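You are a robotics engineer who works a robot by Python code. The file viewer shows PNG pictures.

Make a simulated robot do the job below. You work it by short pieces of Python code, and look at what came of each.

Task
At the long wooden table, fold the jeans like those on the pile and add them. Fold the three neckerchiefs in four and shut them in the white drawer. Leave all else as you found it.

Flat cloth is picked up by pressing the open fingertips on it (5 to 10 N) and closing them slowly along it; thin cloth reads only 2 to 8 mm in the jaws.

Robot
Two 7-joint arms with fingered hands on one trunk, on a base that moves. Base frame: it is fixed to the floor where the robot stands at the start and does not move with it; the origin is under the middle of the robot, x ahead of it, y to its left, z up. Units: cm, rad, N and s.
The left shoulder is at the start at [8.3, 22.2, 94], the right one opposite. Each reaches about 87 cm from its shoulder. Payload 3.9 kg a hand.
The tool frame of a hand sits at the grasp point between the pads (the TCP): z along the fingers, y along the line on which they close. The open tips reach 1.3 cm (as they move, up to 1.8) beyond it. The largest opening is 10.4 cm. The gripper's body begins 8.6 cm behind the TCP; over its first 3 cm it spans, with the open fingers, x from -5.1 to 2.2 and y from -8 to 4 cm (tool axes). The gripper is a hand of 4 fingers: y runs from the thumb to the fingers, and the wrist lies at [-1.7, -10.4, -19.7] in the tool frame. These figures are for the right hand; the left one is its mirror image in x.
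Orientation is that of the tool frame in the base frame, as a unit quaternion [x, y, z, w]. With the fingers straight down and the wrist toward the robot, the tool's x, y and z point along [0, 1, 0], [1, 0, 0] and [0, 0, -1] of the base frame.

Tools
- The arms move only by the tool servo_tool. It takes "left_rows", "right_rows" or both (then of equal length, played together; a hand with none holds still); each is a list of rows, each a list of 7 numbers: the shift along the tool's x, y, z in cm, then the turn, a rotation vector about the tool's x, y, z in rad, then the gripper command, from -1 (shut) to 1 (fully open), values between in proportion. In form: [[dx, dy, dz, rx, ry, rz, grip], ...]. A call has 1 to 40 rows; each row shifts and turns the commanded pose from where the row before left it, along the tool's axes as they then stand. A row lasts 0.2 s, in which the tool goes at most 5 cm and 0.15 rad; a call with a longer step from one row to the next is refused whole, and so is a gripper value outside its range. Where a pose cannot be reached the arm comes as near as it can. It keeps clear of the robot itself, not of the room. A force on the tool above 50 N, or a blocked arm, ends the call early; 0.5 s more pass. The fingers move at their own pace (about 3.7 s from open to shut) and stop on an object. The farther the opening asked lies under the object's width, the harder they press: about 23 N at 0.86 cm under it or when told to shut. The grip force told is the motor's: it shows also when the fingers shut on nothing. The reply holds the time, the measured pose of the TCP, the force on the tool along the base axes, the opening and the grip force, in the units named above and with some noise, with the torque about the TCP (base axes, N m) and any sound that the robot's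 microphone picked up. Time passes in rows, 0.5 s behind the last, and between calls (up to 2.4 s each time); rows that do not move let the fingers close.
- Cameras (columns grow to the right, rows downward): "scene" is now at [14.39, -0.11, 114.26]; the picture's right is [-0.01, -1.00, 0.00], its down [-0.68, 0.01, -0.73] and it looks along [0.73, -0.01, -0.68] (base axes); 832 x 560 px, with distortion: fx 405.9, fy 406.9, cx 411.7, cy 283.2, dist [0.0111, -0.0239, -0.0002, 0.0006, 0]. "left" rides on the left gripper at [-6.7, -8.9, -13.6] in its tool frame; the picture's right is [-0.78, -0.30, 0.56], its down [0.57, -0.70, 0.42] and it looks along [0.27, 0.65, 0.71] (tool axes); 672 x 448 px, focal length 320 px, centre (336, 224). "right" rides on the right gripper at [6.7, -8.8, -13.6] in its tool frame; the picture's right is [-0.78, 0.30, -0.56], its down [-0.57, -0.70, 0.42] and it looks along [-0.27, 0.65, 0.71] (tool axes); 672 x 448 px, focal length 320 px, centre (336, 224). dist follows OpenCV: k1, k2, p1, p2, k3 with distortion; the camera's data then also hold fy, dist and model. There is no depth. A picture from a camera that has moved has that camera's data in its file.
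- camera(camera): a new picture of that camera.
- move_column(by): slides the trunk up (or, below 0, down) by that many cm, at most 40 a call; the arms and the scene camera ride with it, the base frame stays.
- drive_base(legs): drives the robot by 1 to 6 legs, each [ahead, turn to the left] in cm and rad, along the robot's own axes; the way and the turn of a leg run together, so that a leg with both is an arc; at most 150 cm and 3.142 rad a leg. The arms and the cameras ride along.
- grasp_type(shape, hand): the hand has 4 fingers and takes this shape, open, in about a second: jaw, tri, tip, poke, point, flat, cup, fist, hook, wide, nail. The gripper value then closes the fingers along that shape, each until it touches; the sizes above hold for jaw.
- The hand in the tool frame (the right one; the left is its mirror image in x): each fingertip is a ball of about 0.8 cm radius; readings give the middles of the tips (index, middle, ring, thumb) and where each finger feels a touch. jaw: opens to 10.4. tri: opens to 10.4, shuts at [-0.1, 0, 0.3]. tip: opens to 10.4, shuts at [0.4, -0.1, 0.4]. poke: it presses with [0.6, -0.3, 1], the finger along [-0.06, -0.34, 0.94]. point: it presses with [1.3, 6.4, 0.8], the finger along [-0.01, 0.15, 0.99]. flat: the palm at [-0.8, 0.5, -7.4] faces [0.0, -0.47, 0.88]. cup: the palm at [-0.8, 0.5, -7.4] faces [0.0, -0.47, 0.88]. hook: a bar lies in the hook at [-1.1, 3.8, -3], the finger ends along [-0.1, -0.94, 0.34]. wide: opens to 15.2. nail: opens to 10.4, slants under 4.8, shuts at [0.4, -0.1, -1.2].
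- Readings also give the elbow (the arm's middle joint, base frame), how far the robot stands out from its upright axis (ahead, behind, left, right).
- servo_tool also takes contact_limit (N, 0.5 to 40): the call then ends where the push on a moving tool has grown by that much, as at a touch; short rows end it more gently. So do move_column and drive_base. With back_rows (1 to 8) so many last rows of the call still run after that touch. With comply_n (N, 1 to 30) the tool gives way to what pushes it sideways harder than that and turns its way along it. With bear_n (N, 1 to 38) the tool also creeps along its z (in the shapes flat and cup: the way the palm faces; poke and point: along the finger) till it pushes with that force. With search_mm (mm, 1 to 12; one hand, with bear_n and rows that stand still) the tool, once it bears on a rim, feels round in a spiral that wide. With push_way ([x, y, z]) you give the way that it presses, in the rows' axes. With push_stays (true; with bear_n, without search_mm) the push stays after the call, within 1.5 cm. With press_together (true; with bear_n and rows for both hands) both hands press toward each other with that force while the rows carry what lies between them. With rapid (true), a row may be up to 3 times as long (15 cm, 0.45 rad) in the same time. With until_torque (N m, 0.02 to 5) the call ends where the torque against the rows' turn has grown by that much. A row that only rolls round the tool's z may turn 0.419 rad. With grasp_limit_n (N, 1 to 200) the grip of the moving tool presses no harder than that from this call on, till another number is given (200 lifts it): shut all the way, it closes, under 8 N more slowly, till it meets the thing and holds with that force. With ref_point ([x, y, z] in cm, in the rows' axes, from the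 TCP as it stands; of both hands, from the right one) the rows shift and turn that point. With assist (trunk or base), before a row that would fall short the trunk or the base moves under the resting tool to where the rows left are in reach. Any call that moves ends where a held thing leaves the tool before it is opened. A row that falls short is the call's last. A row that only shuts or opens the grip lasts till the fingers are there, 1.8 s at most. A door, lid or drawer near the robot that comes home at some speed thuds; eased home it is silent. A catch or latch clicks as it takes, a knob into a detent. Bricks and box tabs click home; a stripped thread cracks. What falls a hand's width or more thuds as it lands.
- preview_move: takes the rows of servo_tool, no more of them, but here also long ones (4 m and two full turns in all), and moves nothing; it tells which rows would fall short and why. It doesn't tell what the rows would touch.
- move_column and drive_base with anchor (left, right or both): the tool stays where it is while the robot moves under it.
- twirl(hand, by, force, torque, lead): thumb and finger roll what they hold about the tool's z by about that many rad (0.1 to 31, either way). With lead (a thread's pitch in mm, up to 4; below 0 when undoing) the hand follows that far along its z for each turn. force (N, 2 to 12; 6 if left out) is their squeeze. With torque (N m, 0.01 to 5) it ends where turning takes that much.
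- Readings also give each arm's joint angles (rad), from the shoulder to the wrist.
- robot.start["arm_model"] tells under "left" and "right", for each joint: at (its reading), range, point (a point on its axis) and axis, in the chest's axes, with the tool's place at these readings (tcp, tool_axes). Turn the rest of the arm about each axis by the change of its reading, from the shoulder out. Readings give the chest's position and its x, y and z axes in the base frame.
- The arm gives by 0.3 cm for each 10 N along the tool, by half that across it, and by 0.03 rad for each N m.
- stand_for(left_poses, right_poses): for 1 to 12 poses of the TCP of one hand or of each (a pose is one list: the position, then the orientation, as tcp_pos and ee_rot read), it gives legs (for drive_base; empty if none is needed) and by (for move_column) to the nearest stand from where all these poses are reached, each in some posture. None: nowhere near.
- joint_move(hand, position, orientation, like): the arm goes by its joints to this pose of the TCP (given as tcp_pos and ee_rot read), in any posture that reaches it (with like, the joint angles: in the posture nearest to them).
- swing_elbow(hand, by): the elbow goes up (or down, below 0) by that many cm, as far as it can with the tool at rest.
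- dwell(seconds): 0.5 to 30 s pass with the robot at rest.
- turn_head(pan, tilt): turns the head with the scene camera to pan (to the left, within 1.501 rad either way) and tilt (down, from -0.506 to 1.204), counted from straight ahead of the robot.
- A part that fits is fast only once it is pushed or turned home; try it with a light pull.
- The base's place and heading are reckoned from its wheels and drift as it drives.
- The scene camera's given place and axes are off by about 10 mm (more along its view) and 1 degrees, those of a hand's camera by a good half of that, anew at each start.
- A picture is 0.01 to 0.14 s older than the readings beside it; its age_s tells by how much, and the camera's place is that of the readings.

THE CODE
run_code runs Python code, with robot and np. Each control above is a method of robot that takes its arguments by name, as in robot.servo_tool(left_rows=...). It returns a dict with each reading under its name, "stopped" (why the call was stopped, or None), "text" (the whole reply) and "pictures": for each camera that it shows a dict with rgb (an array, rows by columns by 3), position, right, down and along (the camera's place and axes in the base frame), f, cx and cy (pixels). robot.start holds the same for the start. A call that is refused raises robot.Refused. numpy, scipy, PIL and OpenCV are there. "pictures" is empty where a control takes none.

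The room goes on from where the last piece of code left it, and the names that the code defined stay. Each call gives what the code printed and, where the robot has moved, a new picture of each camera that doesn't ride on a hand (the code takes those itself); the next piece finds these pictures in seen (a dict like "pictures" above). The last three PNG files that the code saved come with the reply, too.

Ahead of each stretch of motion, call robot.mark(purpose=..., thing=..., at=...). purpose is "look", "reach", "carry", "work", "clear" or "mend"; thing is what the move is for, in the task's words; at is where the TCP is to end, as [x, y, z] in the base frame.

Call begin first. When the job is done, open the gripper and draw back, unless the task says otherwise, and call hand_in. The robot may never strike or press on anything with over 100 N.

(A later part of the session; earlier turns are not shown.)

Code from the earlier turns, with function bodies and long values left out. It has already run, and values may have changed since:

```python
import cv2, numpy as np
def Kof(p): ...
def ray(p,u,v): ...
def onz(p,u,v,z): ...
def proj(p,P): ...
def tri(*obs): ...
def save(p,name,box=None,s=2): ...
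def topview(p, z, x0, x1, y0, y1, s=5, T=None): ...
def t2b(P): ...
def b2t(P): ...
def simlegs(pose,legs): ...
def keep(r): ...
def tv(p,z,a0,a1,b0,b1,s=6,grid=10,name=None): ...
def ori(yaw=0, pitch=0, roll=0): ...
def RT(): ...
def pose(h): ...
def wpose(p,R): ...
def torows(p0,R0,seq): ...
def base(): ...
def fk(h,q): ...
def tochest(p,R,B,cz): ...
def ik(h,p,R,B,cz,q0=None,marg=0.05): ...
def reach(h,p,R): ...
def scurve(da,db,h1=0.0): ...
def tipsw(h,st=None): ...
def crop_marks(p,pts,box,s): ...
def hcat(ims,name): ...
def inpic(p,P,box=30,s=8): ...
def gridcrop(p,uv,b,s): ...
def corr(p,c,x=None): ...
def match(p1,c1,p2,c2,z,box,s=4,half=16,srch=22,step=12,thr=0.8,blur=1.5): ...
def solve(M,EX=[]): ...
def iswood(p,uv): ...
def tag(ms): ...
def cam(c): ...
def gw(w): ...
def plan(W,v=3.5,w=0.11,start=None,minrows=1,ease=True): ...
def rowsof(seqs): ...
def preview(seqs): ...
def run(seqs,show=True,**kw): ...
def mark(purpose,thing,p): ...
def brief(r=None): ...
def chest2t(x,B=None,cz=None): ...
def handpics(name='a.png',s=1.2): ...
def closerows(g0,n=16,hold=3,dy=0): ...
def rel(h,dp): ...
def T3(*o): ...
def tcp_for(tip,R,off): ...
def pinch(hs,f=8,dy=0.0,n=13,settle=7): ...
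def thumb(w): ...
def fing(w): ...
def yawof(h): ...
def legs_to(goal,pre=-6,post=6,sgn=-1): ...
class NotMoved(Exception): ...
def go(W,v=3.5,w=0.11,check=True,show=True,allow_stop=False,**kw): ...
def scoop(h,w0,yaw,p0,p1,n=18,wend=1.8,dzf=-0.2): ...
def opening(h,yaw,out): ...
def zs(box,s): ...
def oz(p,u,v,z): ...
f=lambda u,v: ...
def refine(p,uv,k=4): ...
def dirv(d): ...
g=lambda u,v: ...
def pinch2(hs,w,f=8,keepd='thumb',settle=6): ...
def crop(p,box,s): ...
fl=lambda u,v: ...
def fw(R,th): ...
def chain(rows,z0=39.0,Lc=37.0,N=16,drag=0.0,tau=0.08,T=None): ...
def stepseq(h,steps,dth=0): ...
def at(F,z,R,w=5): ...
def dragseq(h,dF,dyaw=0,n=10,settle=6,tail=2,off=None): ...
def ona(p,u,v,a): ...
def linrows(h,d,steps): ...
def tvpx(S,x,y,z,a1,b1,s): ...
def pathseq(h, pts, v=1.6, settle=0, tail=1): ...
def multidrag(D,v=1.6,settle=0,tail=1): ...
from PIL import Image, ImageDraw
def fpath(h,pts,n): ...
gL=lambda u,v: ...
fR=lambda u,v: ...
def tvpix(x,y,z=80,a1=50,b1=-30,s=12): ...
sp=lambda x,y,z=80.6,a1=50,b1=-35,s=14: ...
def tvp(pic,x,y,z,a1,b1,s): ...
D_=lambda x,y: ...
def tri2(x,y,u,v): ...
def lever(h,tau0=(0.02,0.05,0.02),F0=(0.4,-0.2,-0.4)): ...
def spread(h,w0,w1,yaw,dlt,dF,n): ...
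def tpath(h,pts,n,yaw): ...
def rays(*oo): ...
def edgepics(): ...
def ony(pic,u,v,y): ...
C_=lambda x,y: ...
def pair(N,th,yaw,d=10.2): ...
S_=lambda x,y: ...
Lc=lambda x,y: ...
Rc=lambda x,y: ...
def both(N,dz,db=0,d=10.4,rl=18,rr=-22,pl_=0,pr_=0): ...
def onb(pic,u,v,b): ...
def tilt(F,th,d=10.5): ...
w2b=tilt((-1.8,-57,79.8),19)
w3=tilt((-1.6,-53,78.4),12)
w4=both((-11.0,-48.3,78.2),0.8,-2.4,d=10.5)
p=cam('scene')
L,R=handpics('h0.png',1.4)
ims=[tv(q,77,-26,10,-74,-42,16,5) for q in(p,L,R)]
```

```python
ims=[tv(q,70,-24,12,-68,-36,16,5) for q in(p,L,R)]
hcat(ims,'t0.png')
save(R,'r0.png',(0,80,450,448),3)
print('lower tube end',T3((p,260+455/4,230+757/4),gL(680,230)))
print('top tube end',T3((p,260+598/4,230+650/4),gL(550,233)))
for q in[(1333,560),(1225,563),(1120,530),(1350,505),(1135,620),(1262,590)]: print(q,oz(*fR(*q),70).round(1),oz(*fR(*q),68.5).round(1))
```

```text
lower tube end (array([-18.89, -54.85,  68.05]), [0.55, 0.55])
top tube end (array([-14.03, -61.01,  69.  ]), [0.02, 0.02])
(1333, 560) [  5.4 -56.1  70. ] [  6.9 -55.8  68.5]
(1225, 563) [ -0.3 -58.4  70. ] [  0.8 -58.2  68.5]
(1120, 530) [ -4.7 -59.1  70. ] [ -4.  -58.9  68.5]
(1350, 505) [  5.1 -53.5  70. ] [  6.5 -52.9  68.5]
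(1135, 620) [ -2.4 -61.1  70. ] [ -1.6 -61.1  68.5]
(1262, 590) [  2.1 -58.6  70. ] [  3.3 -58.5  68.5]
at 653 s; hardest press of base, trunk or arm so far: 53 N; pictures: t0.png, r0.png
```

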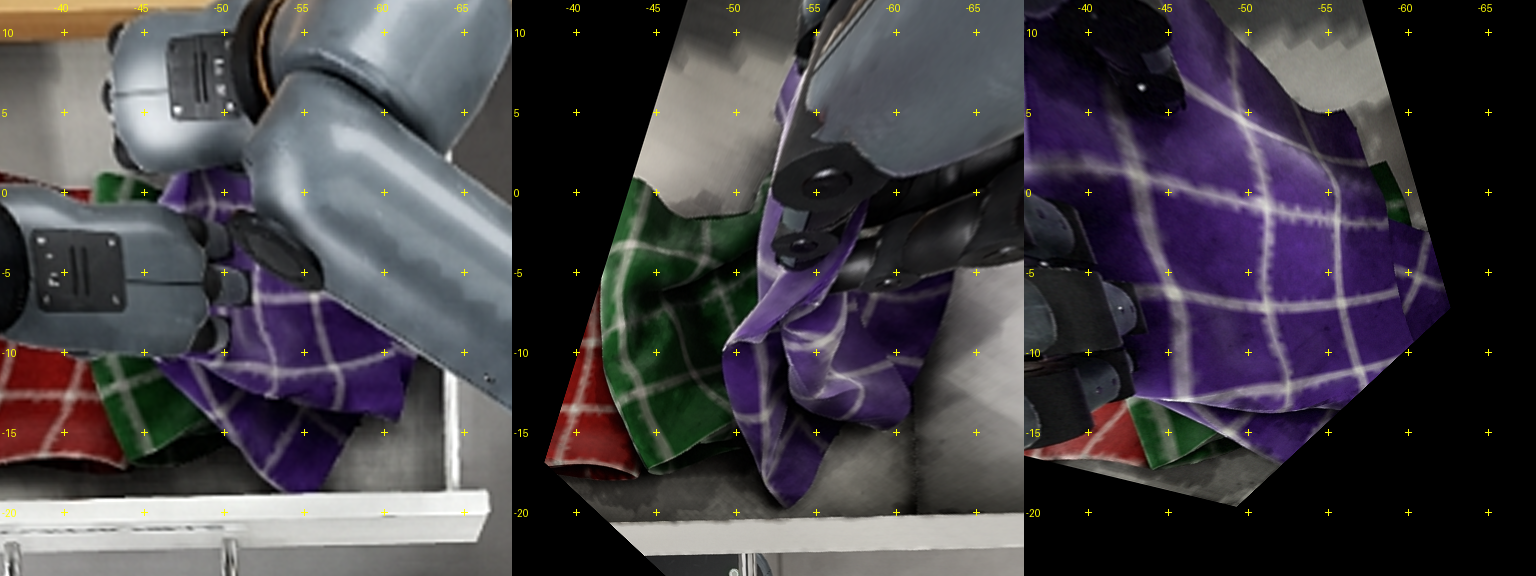

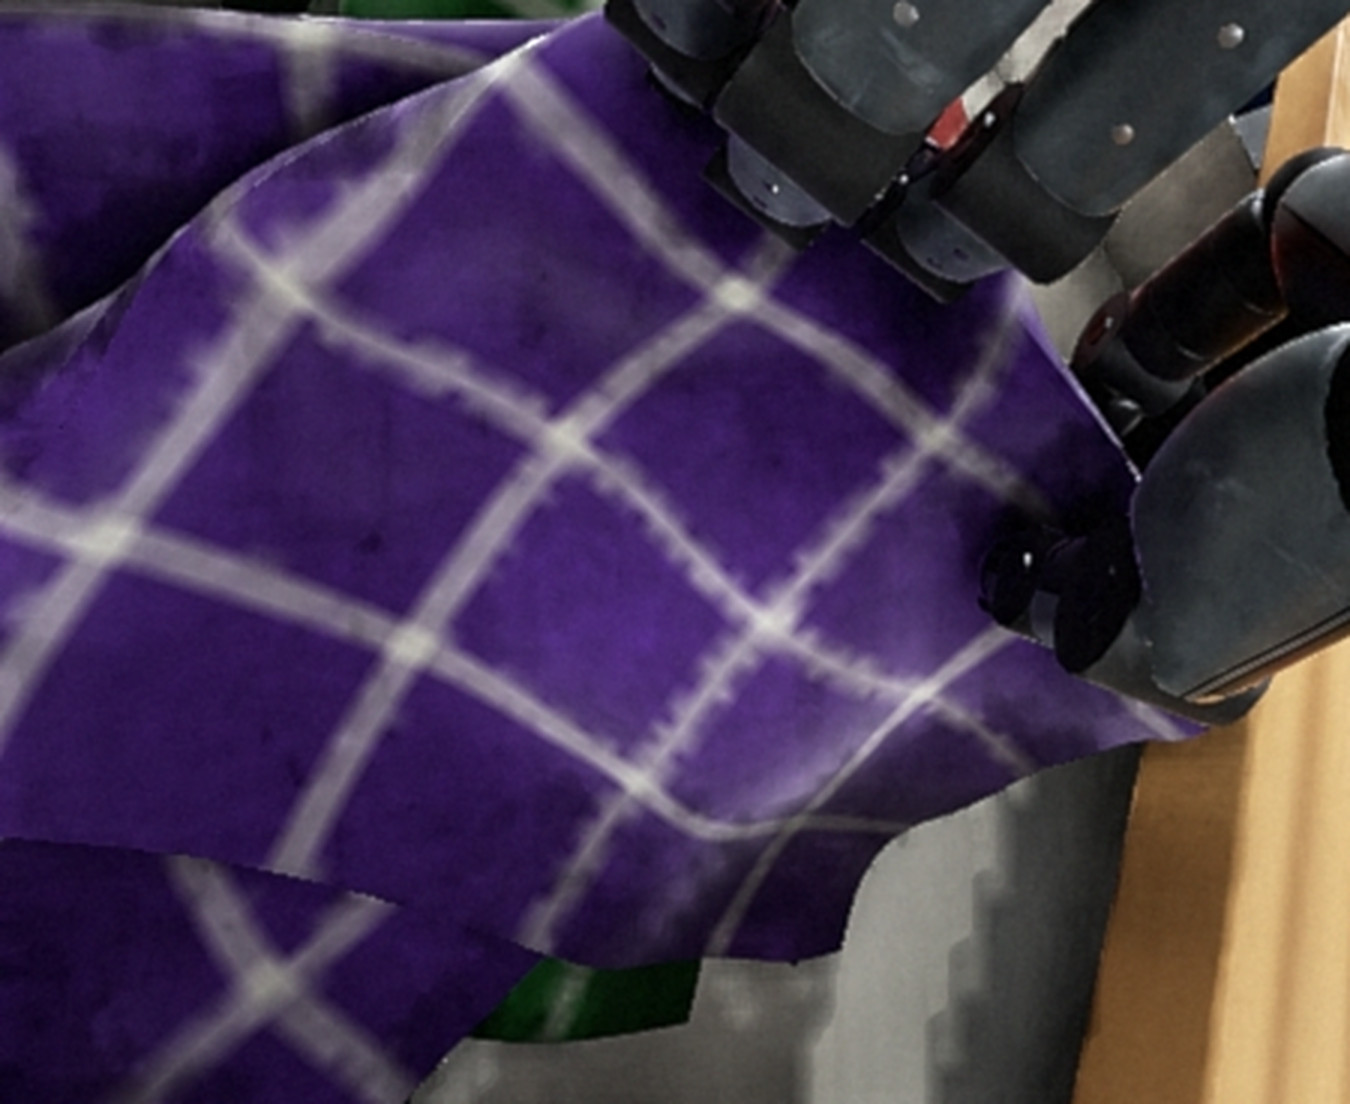

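```python
w5=both((-11.0,-44.0,76.8),0.9,-1.4,d=10.5); w6=both((-10.9,-39.5,75.8),0.9,-0.6,d=10.5)
mark('carry','purple neckerchief',w6[1][0])
r=go({'left':[w5[0],w6[0]],'right':[w5[1],w6[1]]},1.0,0.05)
p=cam('scene'); save(p,'s0.png',(230,230,530,450),4)
L,R=handpics('h0.png',1.4)
ims=[tv(q,70,-24,12,-66,-34,16,5) for q in(p,L,R)]
hcat(ims,'t0.png')
```

```text
t 656.1 stopped None base [-44.06 -60.48   0.03] cz 121.08
  left [-10.89 -39.5   75.88] F [-0.7 -0.4  0.1] w 0.82 gf 22.9 elb [-33. -10. 119.] q [ 0.38  1.55 -1.4   2.32  0.8  -0.18 -0.59]
  right [ -0.43 -40.12  74.89] F [ 0.3 -0.3 -0.5] w 0.65 gf 22.8 elb [-24. -81.  95.] q [ 0.4   0.06 -1.12  1.5   0.26 -0.86 -0.42]
  > left joints allow a turn about the tool's z of: [1.571, -1.571]
  > right joints allow a turn about the tool's z of: [0.349, -1.571]
  > hardest press of base, trunk or arm so far: 53 N
  > stops so far: 2
at 656 s; hardest press of base, trunk or arm so far: 53 N; pictures: scene, s0.png, h0.png, t0.png
```

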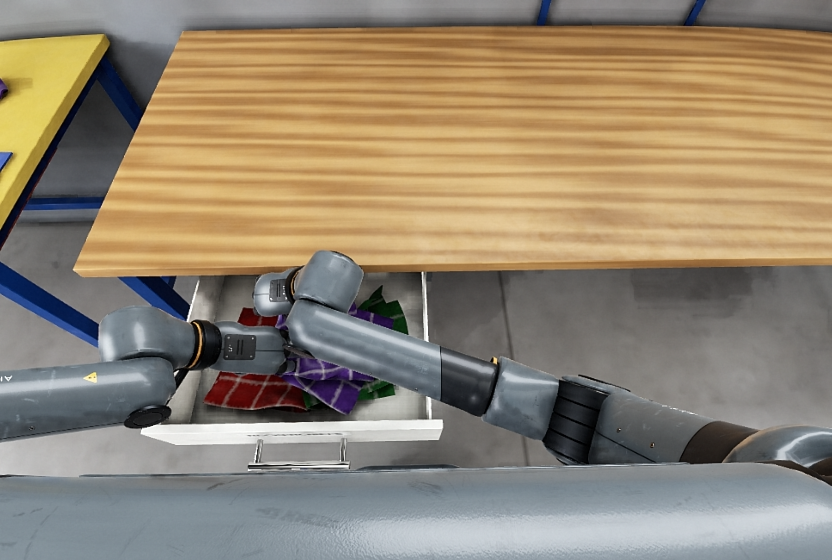

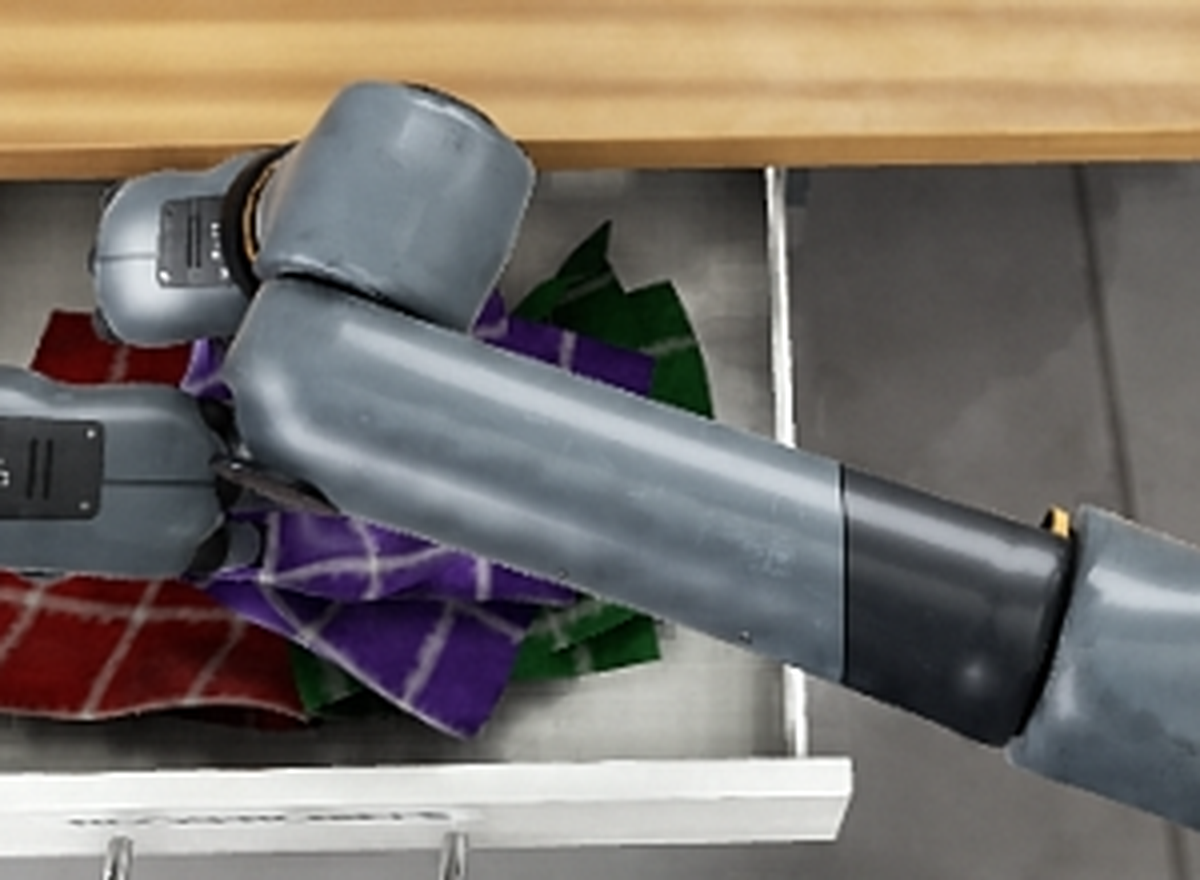

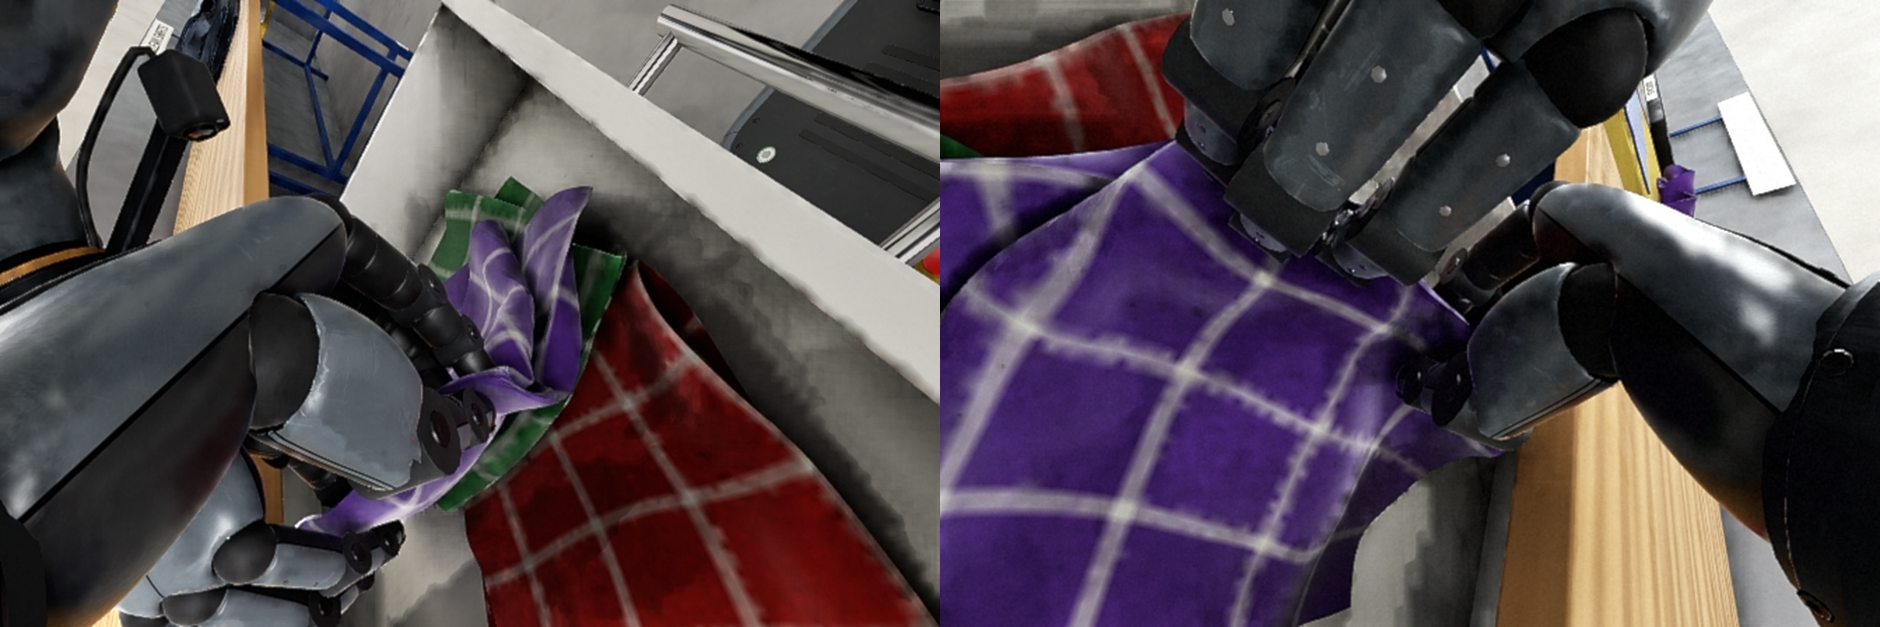

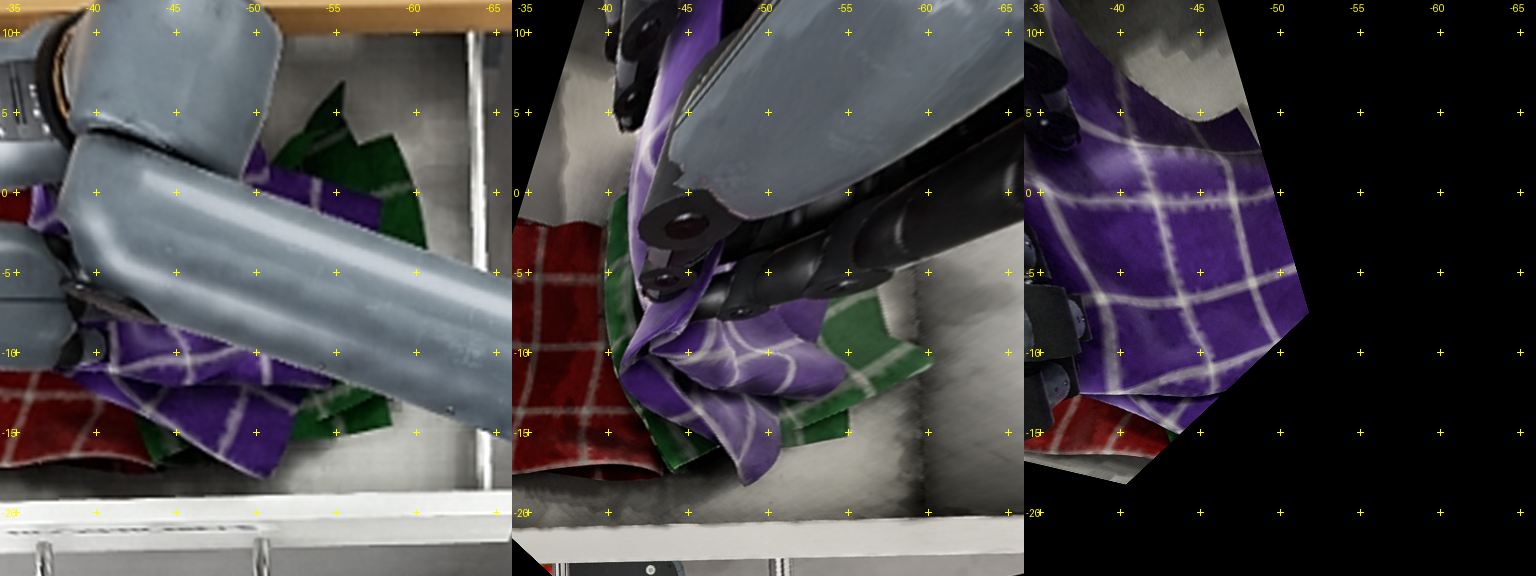

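```python
w7=both((-11.9,-37.6,73.3),0.9,-0.4,d=10.5)
mark('carry','purple neckerchief',w7[1][0])
r=go({'left':[w7[0]],'right':[w7[1]]},0.9,0.05,contact_limit=8)
Pr,Rr=w7[1]
mark('clear','purple neckerchief',Pr+[0,-3,7])
W={'right':[(Pr,Rr,gw(4.5)),(Pr+[0,0,4],Rr,gw(5)),(Pr+[-0.5,-5,8],Rr,gw(5))]}
s=plan(W,2.0,0.08); print(preview(s))
r=run({'right':[(Pr,Rr,gw(4.5))]},show=False); print(r['stopped'],r['right_gripper_width'])
r=go({'right':W['right'][1:]},2.0,0.08)
p=cam('scene'); save(p,'s0.png',(230,230,530,450),4)
L,R=handpics('h0.png',1.4)
ims=[tv(q,70,-24,12,-66,-34,16,5) for q in(p,L,R)]
hcat(ims,'t0.png')
```

```text
t 657.9 stopped None base [-44.06 -60.48   0.03] cz 121.08
  left [-11.86 -37.55  73.16] F [-0.5  0.   0.3] w 0.82 gf 22.4 elb [-33. -10. 118.] q [ 0.39  1.53 -1.47  2.24  0.82 -0.1  -0.66]
  right [ -1.47 -37.98  72.43] F [ 0.6 -0.1 -0.3] w 0.65 gf 23.1 elb [-25. -79.  95.] q [ 0.39 -0.02 -1.15  1.37  0.2  -0.8  -0.38]
  > left joints allow a turn about the tool's z of: [0.0, -1.571]
  > right joints allow a turn about the tool's z of: [0.175, -1.222]
  > hardest press of base, trunk or arm so far: 53 N
  > stops so far: 2
every row is in reach
None 2.35
t 660.4 stopped None base [-44.06 -60.48   0.03] cz 121.12
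  left [-11.86 -37.59  73.21] F [-0.6 -0.3  0.2] w 0.82 gf 23.3 elb [-33. -10. 118.] q [ 0.39  1.53 -1.47  2.24  0.82 -0.1  -0.66]
  right [ -1.99 -42.99  80.35] F [ 0.5 -0.2 -0.4] w 4.92 gf 0.1 elb [-22. -85.  96.] q [ 0.46  0.23 -1.17  1.78  0.3  -0.99 -0.28]
  > right joints allow a turn about the tool's z of: [1.047, -2.269]
  > hardest press of base, trunk or arm so far: 53 N
  > stops so far: 2
at 660 s; hardest press of base, trunk or arm so far: 53 N; pictures: scene, s0.png, h0.png, t0.png
```

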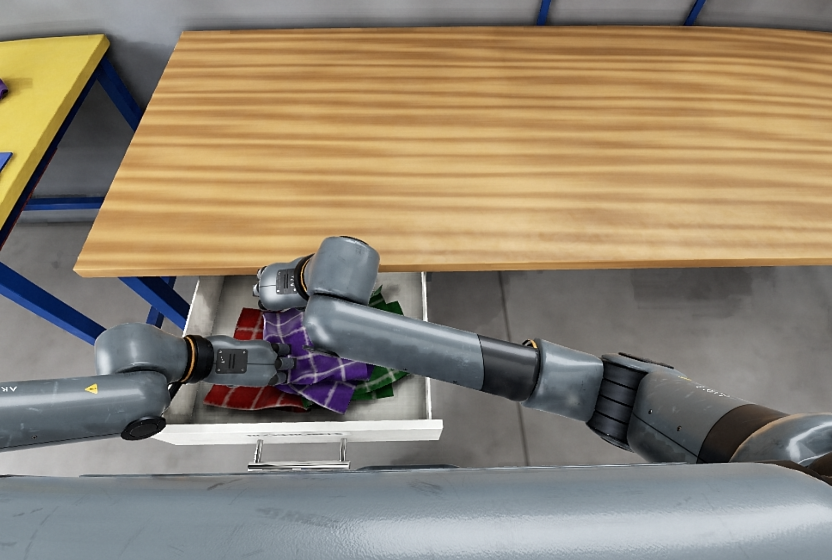

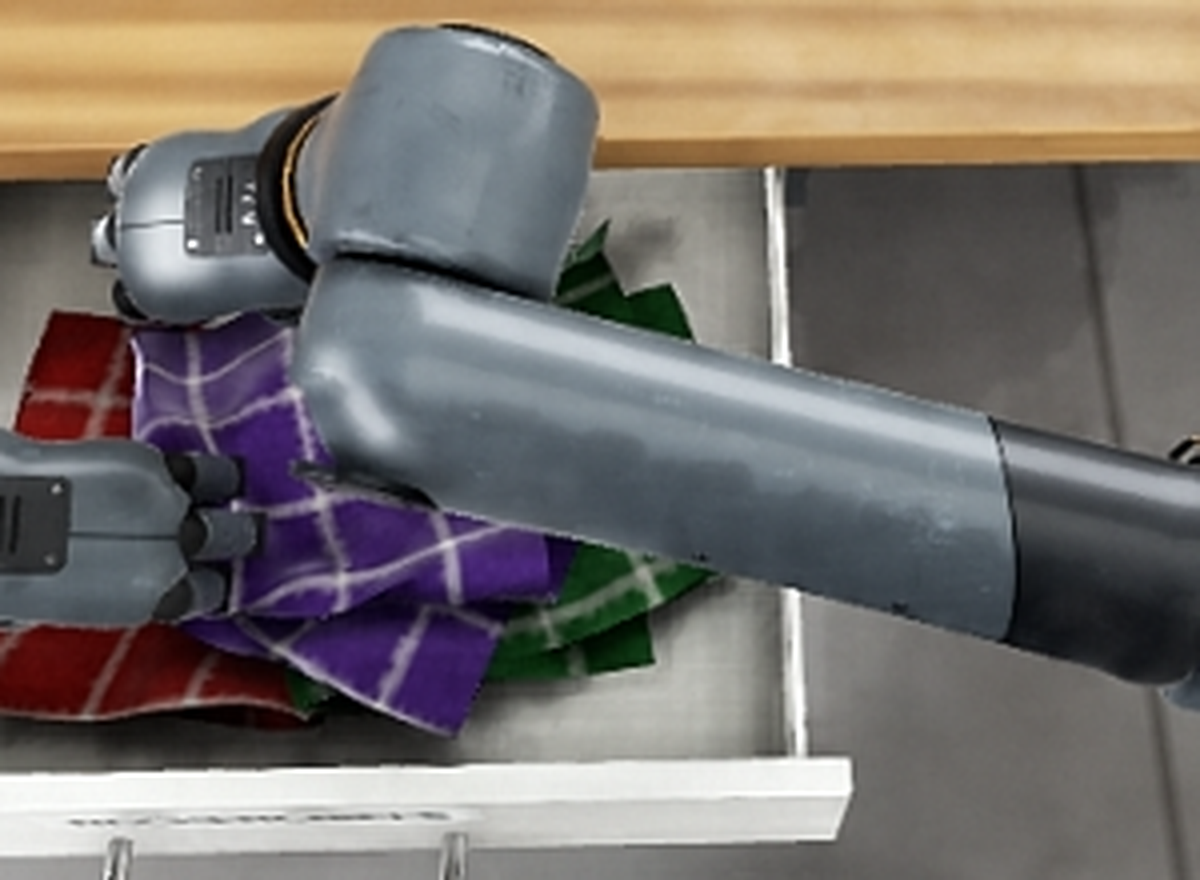

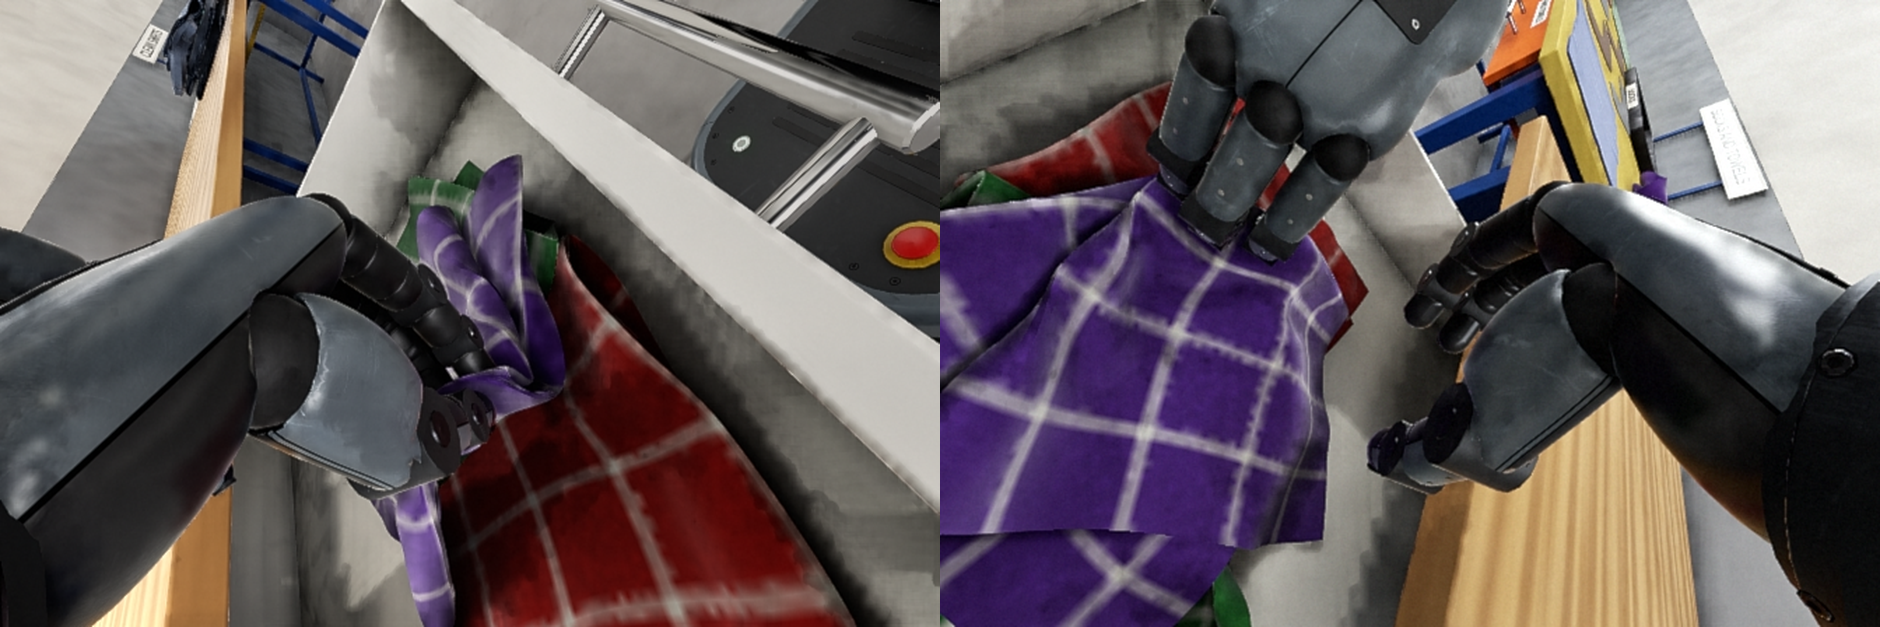

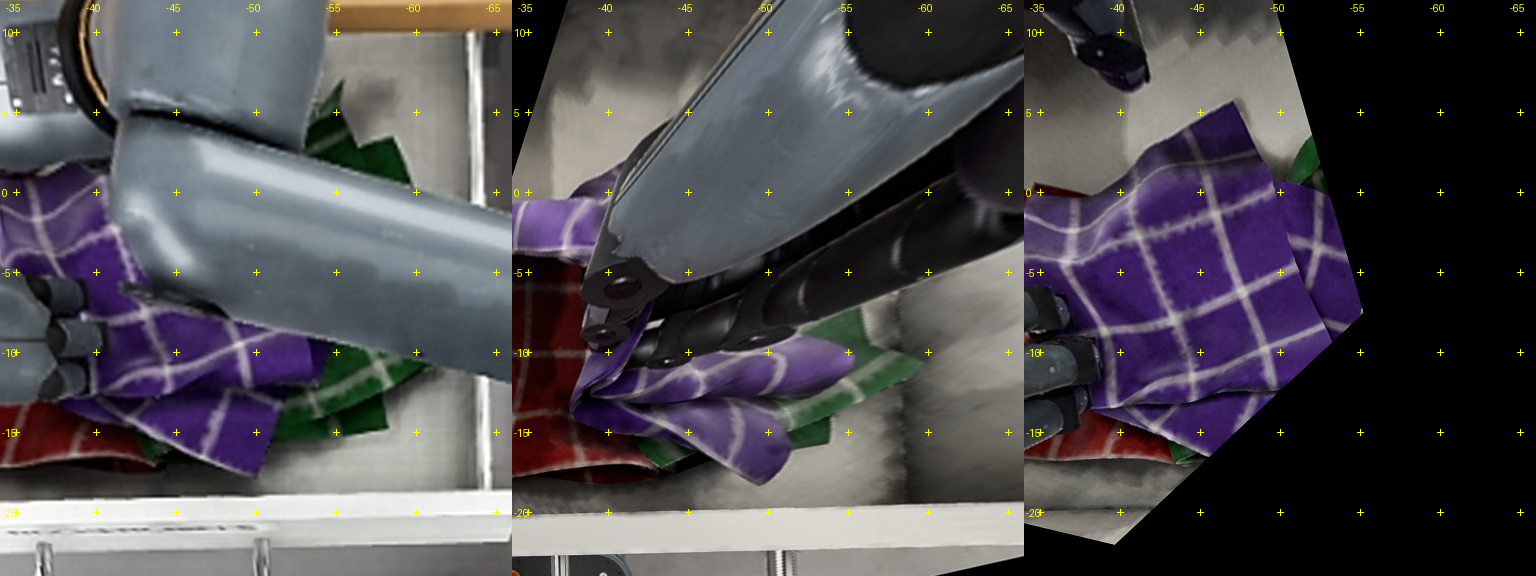

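```python
save(R,'r0.png',(0,130,400,448),4)
print(b2t(R['position']))
for q in[(1323,540),(1327,470),(1325,350),(1250,545),(1225,540),(1140,533),(1270,545),(1230,565)]: print(q,[oz(*fR(*q),z).round(1) for z in(67.3,69,71)])
```

```text
[-13.66 -53.06  90.92]
(1323, 540) [array([  8.2, -46.3,  67.3]), array([  6.7, -46.8,  69. ]), array([  4.8, -47.4,  71. ])]
(1327, 470) [array([  6.1, -42.6,  67.3]), array([  4.7, -43.4,  69. ]), array([  3. , -44.2,  71. ])]
(1325, 350) [array([  1.3, -36. ,  67.3]), array([  0.2, -37.2,  69. ]), array([ -1. , -38.7,  71. ])]
(1250, 545) [array([  3.3, -48.7,  67.3]), array([  2.1, -49. ,  69. ]), array([  0.6, -49.3,  71. ])]
(1225, 540) [array([  1.7, -49.1,  67.3]), array([  0.6, -49.3,  69. ]), array([ -0.7, -49.7,  71. ])]
(1140, 533) [array([ -2.6, -50.5,  67.3]), array([ -3.4, -50.7,  69. ]), array([ -4.3, -50.9,  71. ])]
(1270, 545) [array([  4.5, -48.1,  67.3]), array([  3.2, -48.5,  69. ]), array([  1.7, -48.9,  71. ])]
(1230, 565) [array([  2.7, -49.9,  67.3]), array([  1.5, -50.1,  69. ]), array([  0.2, -50.4,  71. ])]
at 660 s; hardest press of base, trunk or arm so far: 53 N; pictures: r0.png
```

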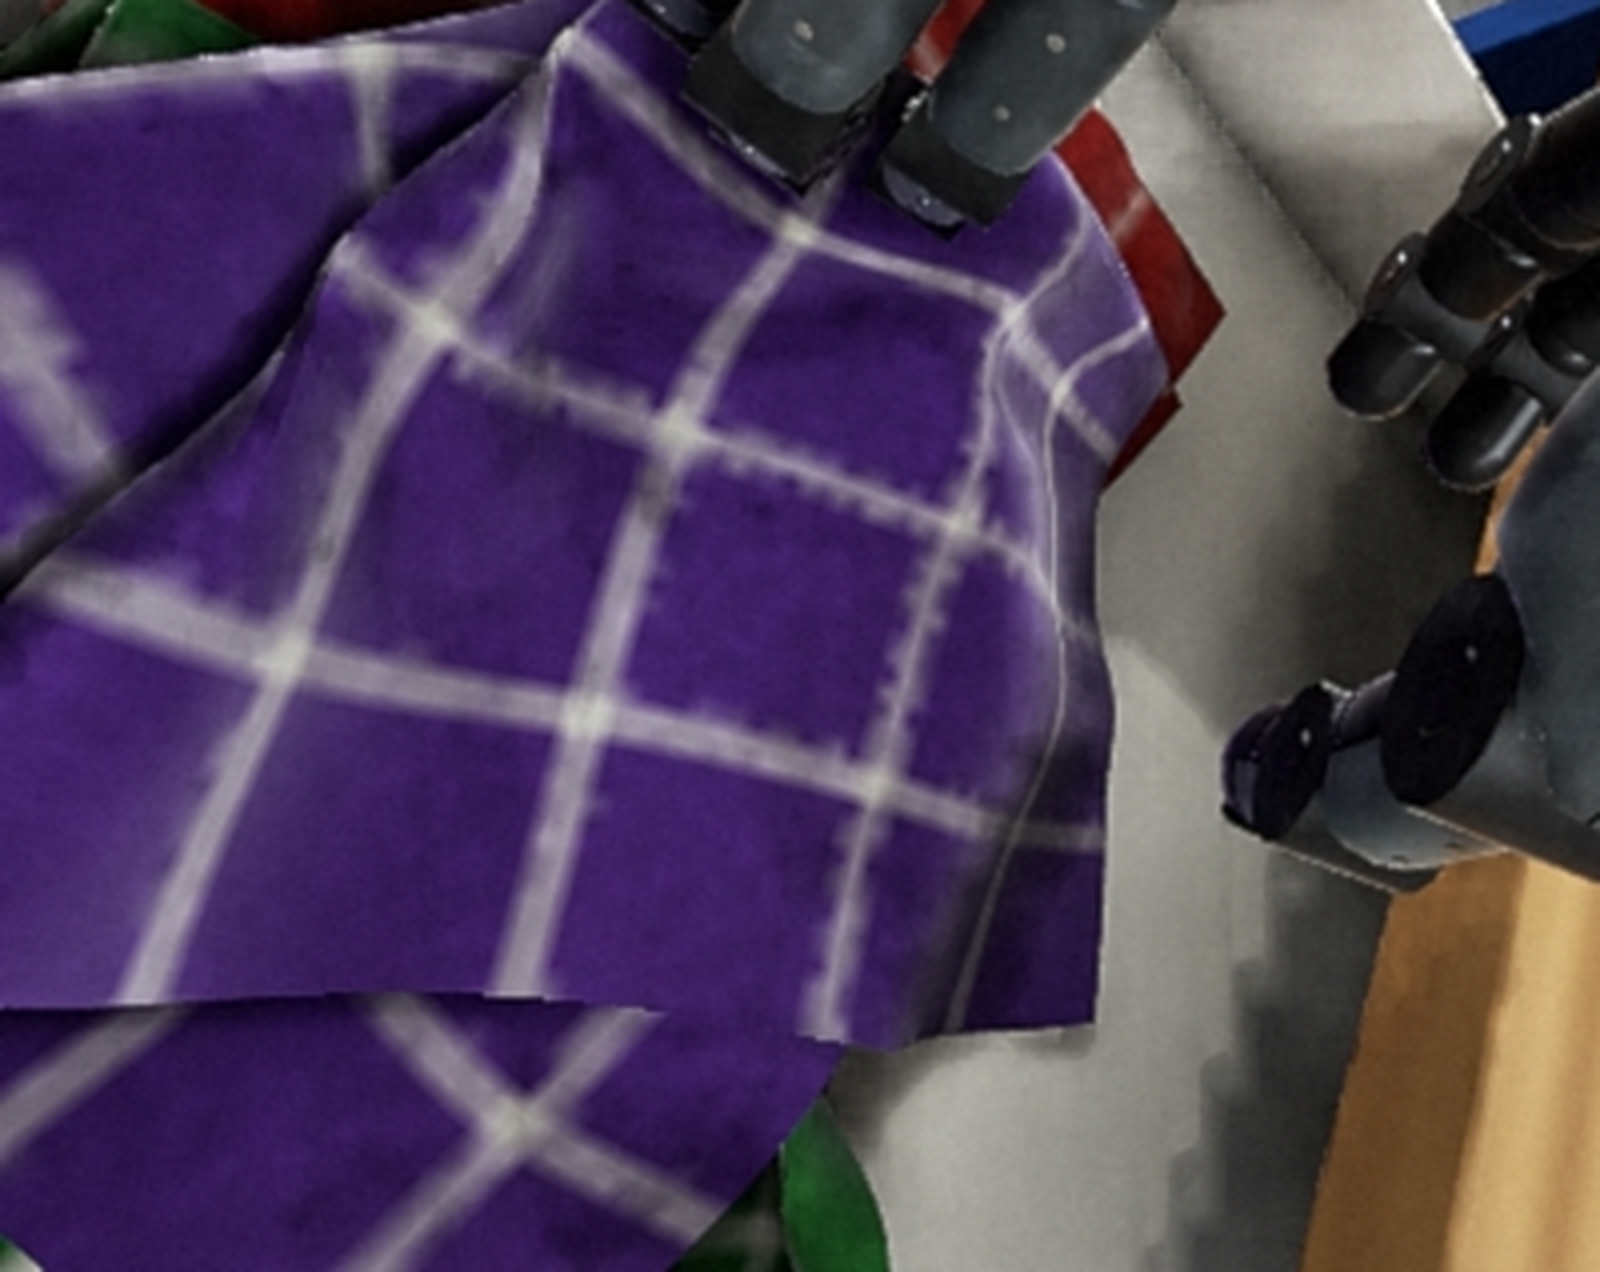

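```python
Rp=ori(100,8,-33); w_=3.8
Tq=np.array([5.0,-46.9,67.7]); Pp=Tq-Rp.apply(thumb(w_))
idx=np.array([0.9,w_/2+0.78,0.38]); print('TCP',Pp.round(2),'index',(Pp+Rp.apply(idx)).round(2))
def handpts(w):
    pts=[]
    for z in np.arange(-12.9,1.3,1.0):
        for x in(-5.1 if z<-4 else -4.4,2.3):
            for y in((w/2+1.6,w/2+3.0) if z>-8.6 else(4,0,-3)): pts.append((x,y,z))
        for x in(-1.5,1.5): pts.append((x,-min(8,w/2+1.7+0.6*(-z if z<0 else 0)),z))
    for z in np.arange(-22,-12,1.0):
        for an in np.arange(0,6.3,0.5): pts.append((-1.7+4*np.cos(an),-10.4*min(1,(-z-6)/13.7)+4*np.sin(an),z))
    return np.array(pts)
def tableclear(P,Rr,w):
    q=P+Rr.apply(handpts(w)); da=np.maximum(4.9-q[:,0],0); dz=np.maximum(np.maximum(77.8-q[:,2],q[:,2]-80),0); d=np.hypot(da,dz); i=d.argmin(); return d[i].round(1),q[i].round(1)
W={'right':[((-0.8,-44.0,76.2),ori(95,4,-30),gw(4.4)),((1.6,-44.3,73.4),Rp,gw(w_)),(Pp+[-0.3,0,2.8],Rp,gw(w_))]}
s=plan(W,1.6,0.07); print(preview(s))
for P_,R_,g_ in s['right']+[(Pp,Rp,0)]: print(P_.round(1),tableclear(P_,R_,w_),'cam',(P_+R_.apply([6.7,-8.8,-13.6])).round(1),'wrist',(P_+R_.apply([-1.7,-10.4,-19.7])).round(1))
Rt=ori(66,8,-25); Pt=np.array([-2.6,-53,72.5])
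print(preview(plan({'right':W['right']+[(Pp,Rp,None),(Pp+[-2,-1,5],Rp,None),(Pt,Rt,None)]},1.6,0.07)))
print('cam at target',(Pt+Rt.apply([6.7,-8.8,-13.6])).round(1),'wrist',(Pt+Rt.apply([-1.7,-10.4,-19.7])).round(1))
```

```text
TCP [  4.39 -44.27  68.31] index [  3.37 -41.65  67.88]
every row is in reach
[ -1.9 -43.2  79.6] (np.float64(2.4), array([  2.5, -39.7,  80.4])) cam [-13.3 -52.3  89.3] wrist [ -8.  -54.   98.2]
[ -1.6 -43.6  78.2] (np.float64(2.2), array([  2.7, -39.9,  79.3])) cam [-13.2 -53.2  87.2] wrist [ -8.2 -55.   96.3]
[ -1.1 -43.9  76.9] (np.float64(1.9), array([  3. , -40.2,  78.2])) cam [-12.8 -54.   85.1] wrist [ -8.2 -55.8  94.4]
[ -0.5 -44.1  75.7] (np.float64(1.5), array([  3.5, -40.3,  77.3])) cam [-12.2 -54.8  83.3] wrist [ -7.8 -56.7  92.6]
[  0.4 -44.2  74.6] (np.float64(1.3), array([  3.7, -40.5,  77.2])) cam [-11.  -55.5  81.7] wrist [ -6.8 -57.6  91. ]
[  1.4 -44.3  73.6] (np.float64(1.0), array([  4.1, -40.8,  77.1])) cam [ -9.7 -56.1  80.1] wrist [ -5.5 -58.3  89.5]
[  2.5 -44.3  72.5] (np.float64(0.8), array([  4.1, -41.2,  77.8])) cam [ -8.7 -56.2  79. ] wrist [ -4.5 -58.4  88.4]
[  3.5 -44.3  71.6] (np.float64(0.2), array([  4.7, -41.5,  78.9])) cam [ -7.6 -56.2  78. ] wrist [ -3.4 -58.4  87.4]
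[  4.1 -44.3  71.1] (np.float64(0.0), array([  5.2, -41.5,  78.4])) cam [ -7.  -56.2  77.6] wrist [ -2.9 -58.4  86.9]
[  4.4 -44.3  68.3] (np.float64(0.3), array([  4.6, -48.7,  78. ])) cam [ -6.7 -56.2  74.8] wrist [ -2.6 -58.4  84.1]
every row is in reach
cam at target [-17.5 -57.4  80.7] wrist [-14.  -62.   89.4]
at 660 s; hardest press of base, trunk or arm so far: 53 N; pictures: scene
```

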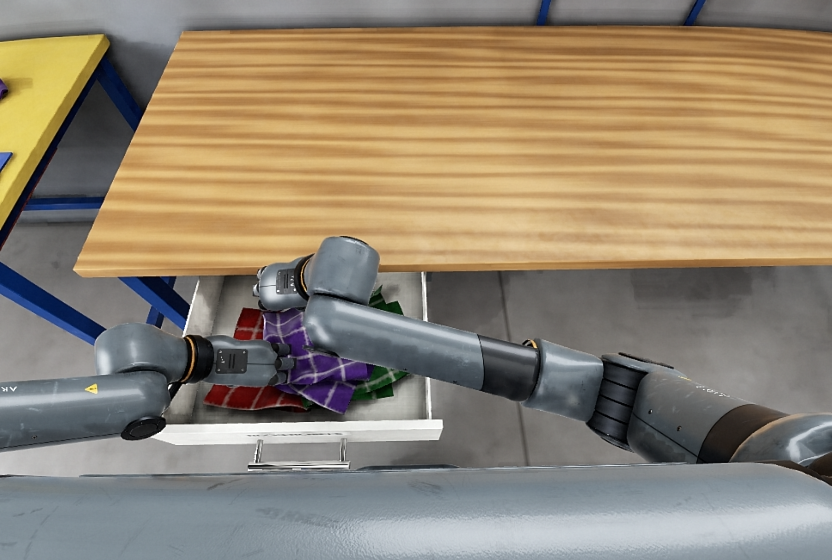

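```python
Rp=ori(99,8,-35); Tq=np.array([4.7,-47.0,67.7]); Pp=Tq-Rp.apply(thumb(w_))
W={'right':[((-0.9,-44.0,76.0),ori(95,4,-31),gw(4.4)),((1.2,-44.3,73.5),Rp,gw(w_)),(Pp+[-1.0,0,3.2],Rp,gw(w_))]}
print(Pp.round(2),tableclear(Pp+[-1.0,0,3.2],Rp,w_),tableclear(Pp,Rp,w_))
mark('reach','purple neckerchief',Pp)
r=go(W,1.6,0.07,contact_limit=5)
R0_=R
L,R=handpics('h0.png',1.4)
im=Image.fromarray(R['rgb']).resize((1344,896),Image.LANCZOS); d=ImageDraw.Draw(im)
for q,c in((Tq,'yellow'),(Pp+Rp.apply(idx),'cyan'),((8.2,-46.3,67.3),'red')):
    u,v=proj(R,t2b(np.array(q,float)))[0]*2; d.ellipse([u-6,v-6,u+6,v+6],outline=c,width=2)
im.save('r0.png')
```

```text
[  4.13 -44.36  68.3 ] (np.float64(0.8), array([  4.1, -41.7,  78.9])) (np.float64(1.0), array([  3.9, -48.8,  78. ]))
t 665.0 stopped None base [-44.06 -60.48   0.03] cz 121.12
  left [-11.84 -37.59  73.2 ] F [-0.4 -0.4  0.2] w 0.82 gf 22.8 elb [-33. -10. 118.] q [ 0.38  1.53 -1.47  2.24  0.82 -0.1  -0.66]
  right [  3.17 -44.39  71.5 ] F [ 0.3 -0.3 -0.3] w 3.85 gf 0.1 elb [-22. -87.  96.] q [ 0.45  0.3  -1.24  1.47  0.26 -0.38 -0.46]
  > right joints allow a turn about the tool's z of: [0.524, -2.094]
  > hardest press of base, trunk or arm so far: 53 N
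  > stops so far: 2
at 665 s; hardest press of base, trunk or arm so far: 53 N; pictures: scene, h0.png, r0.png
```

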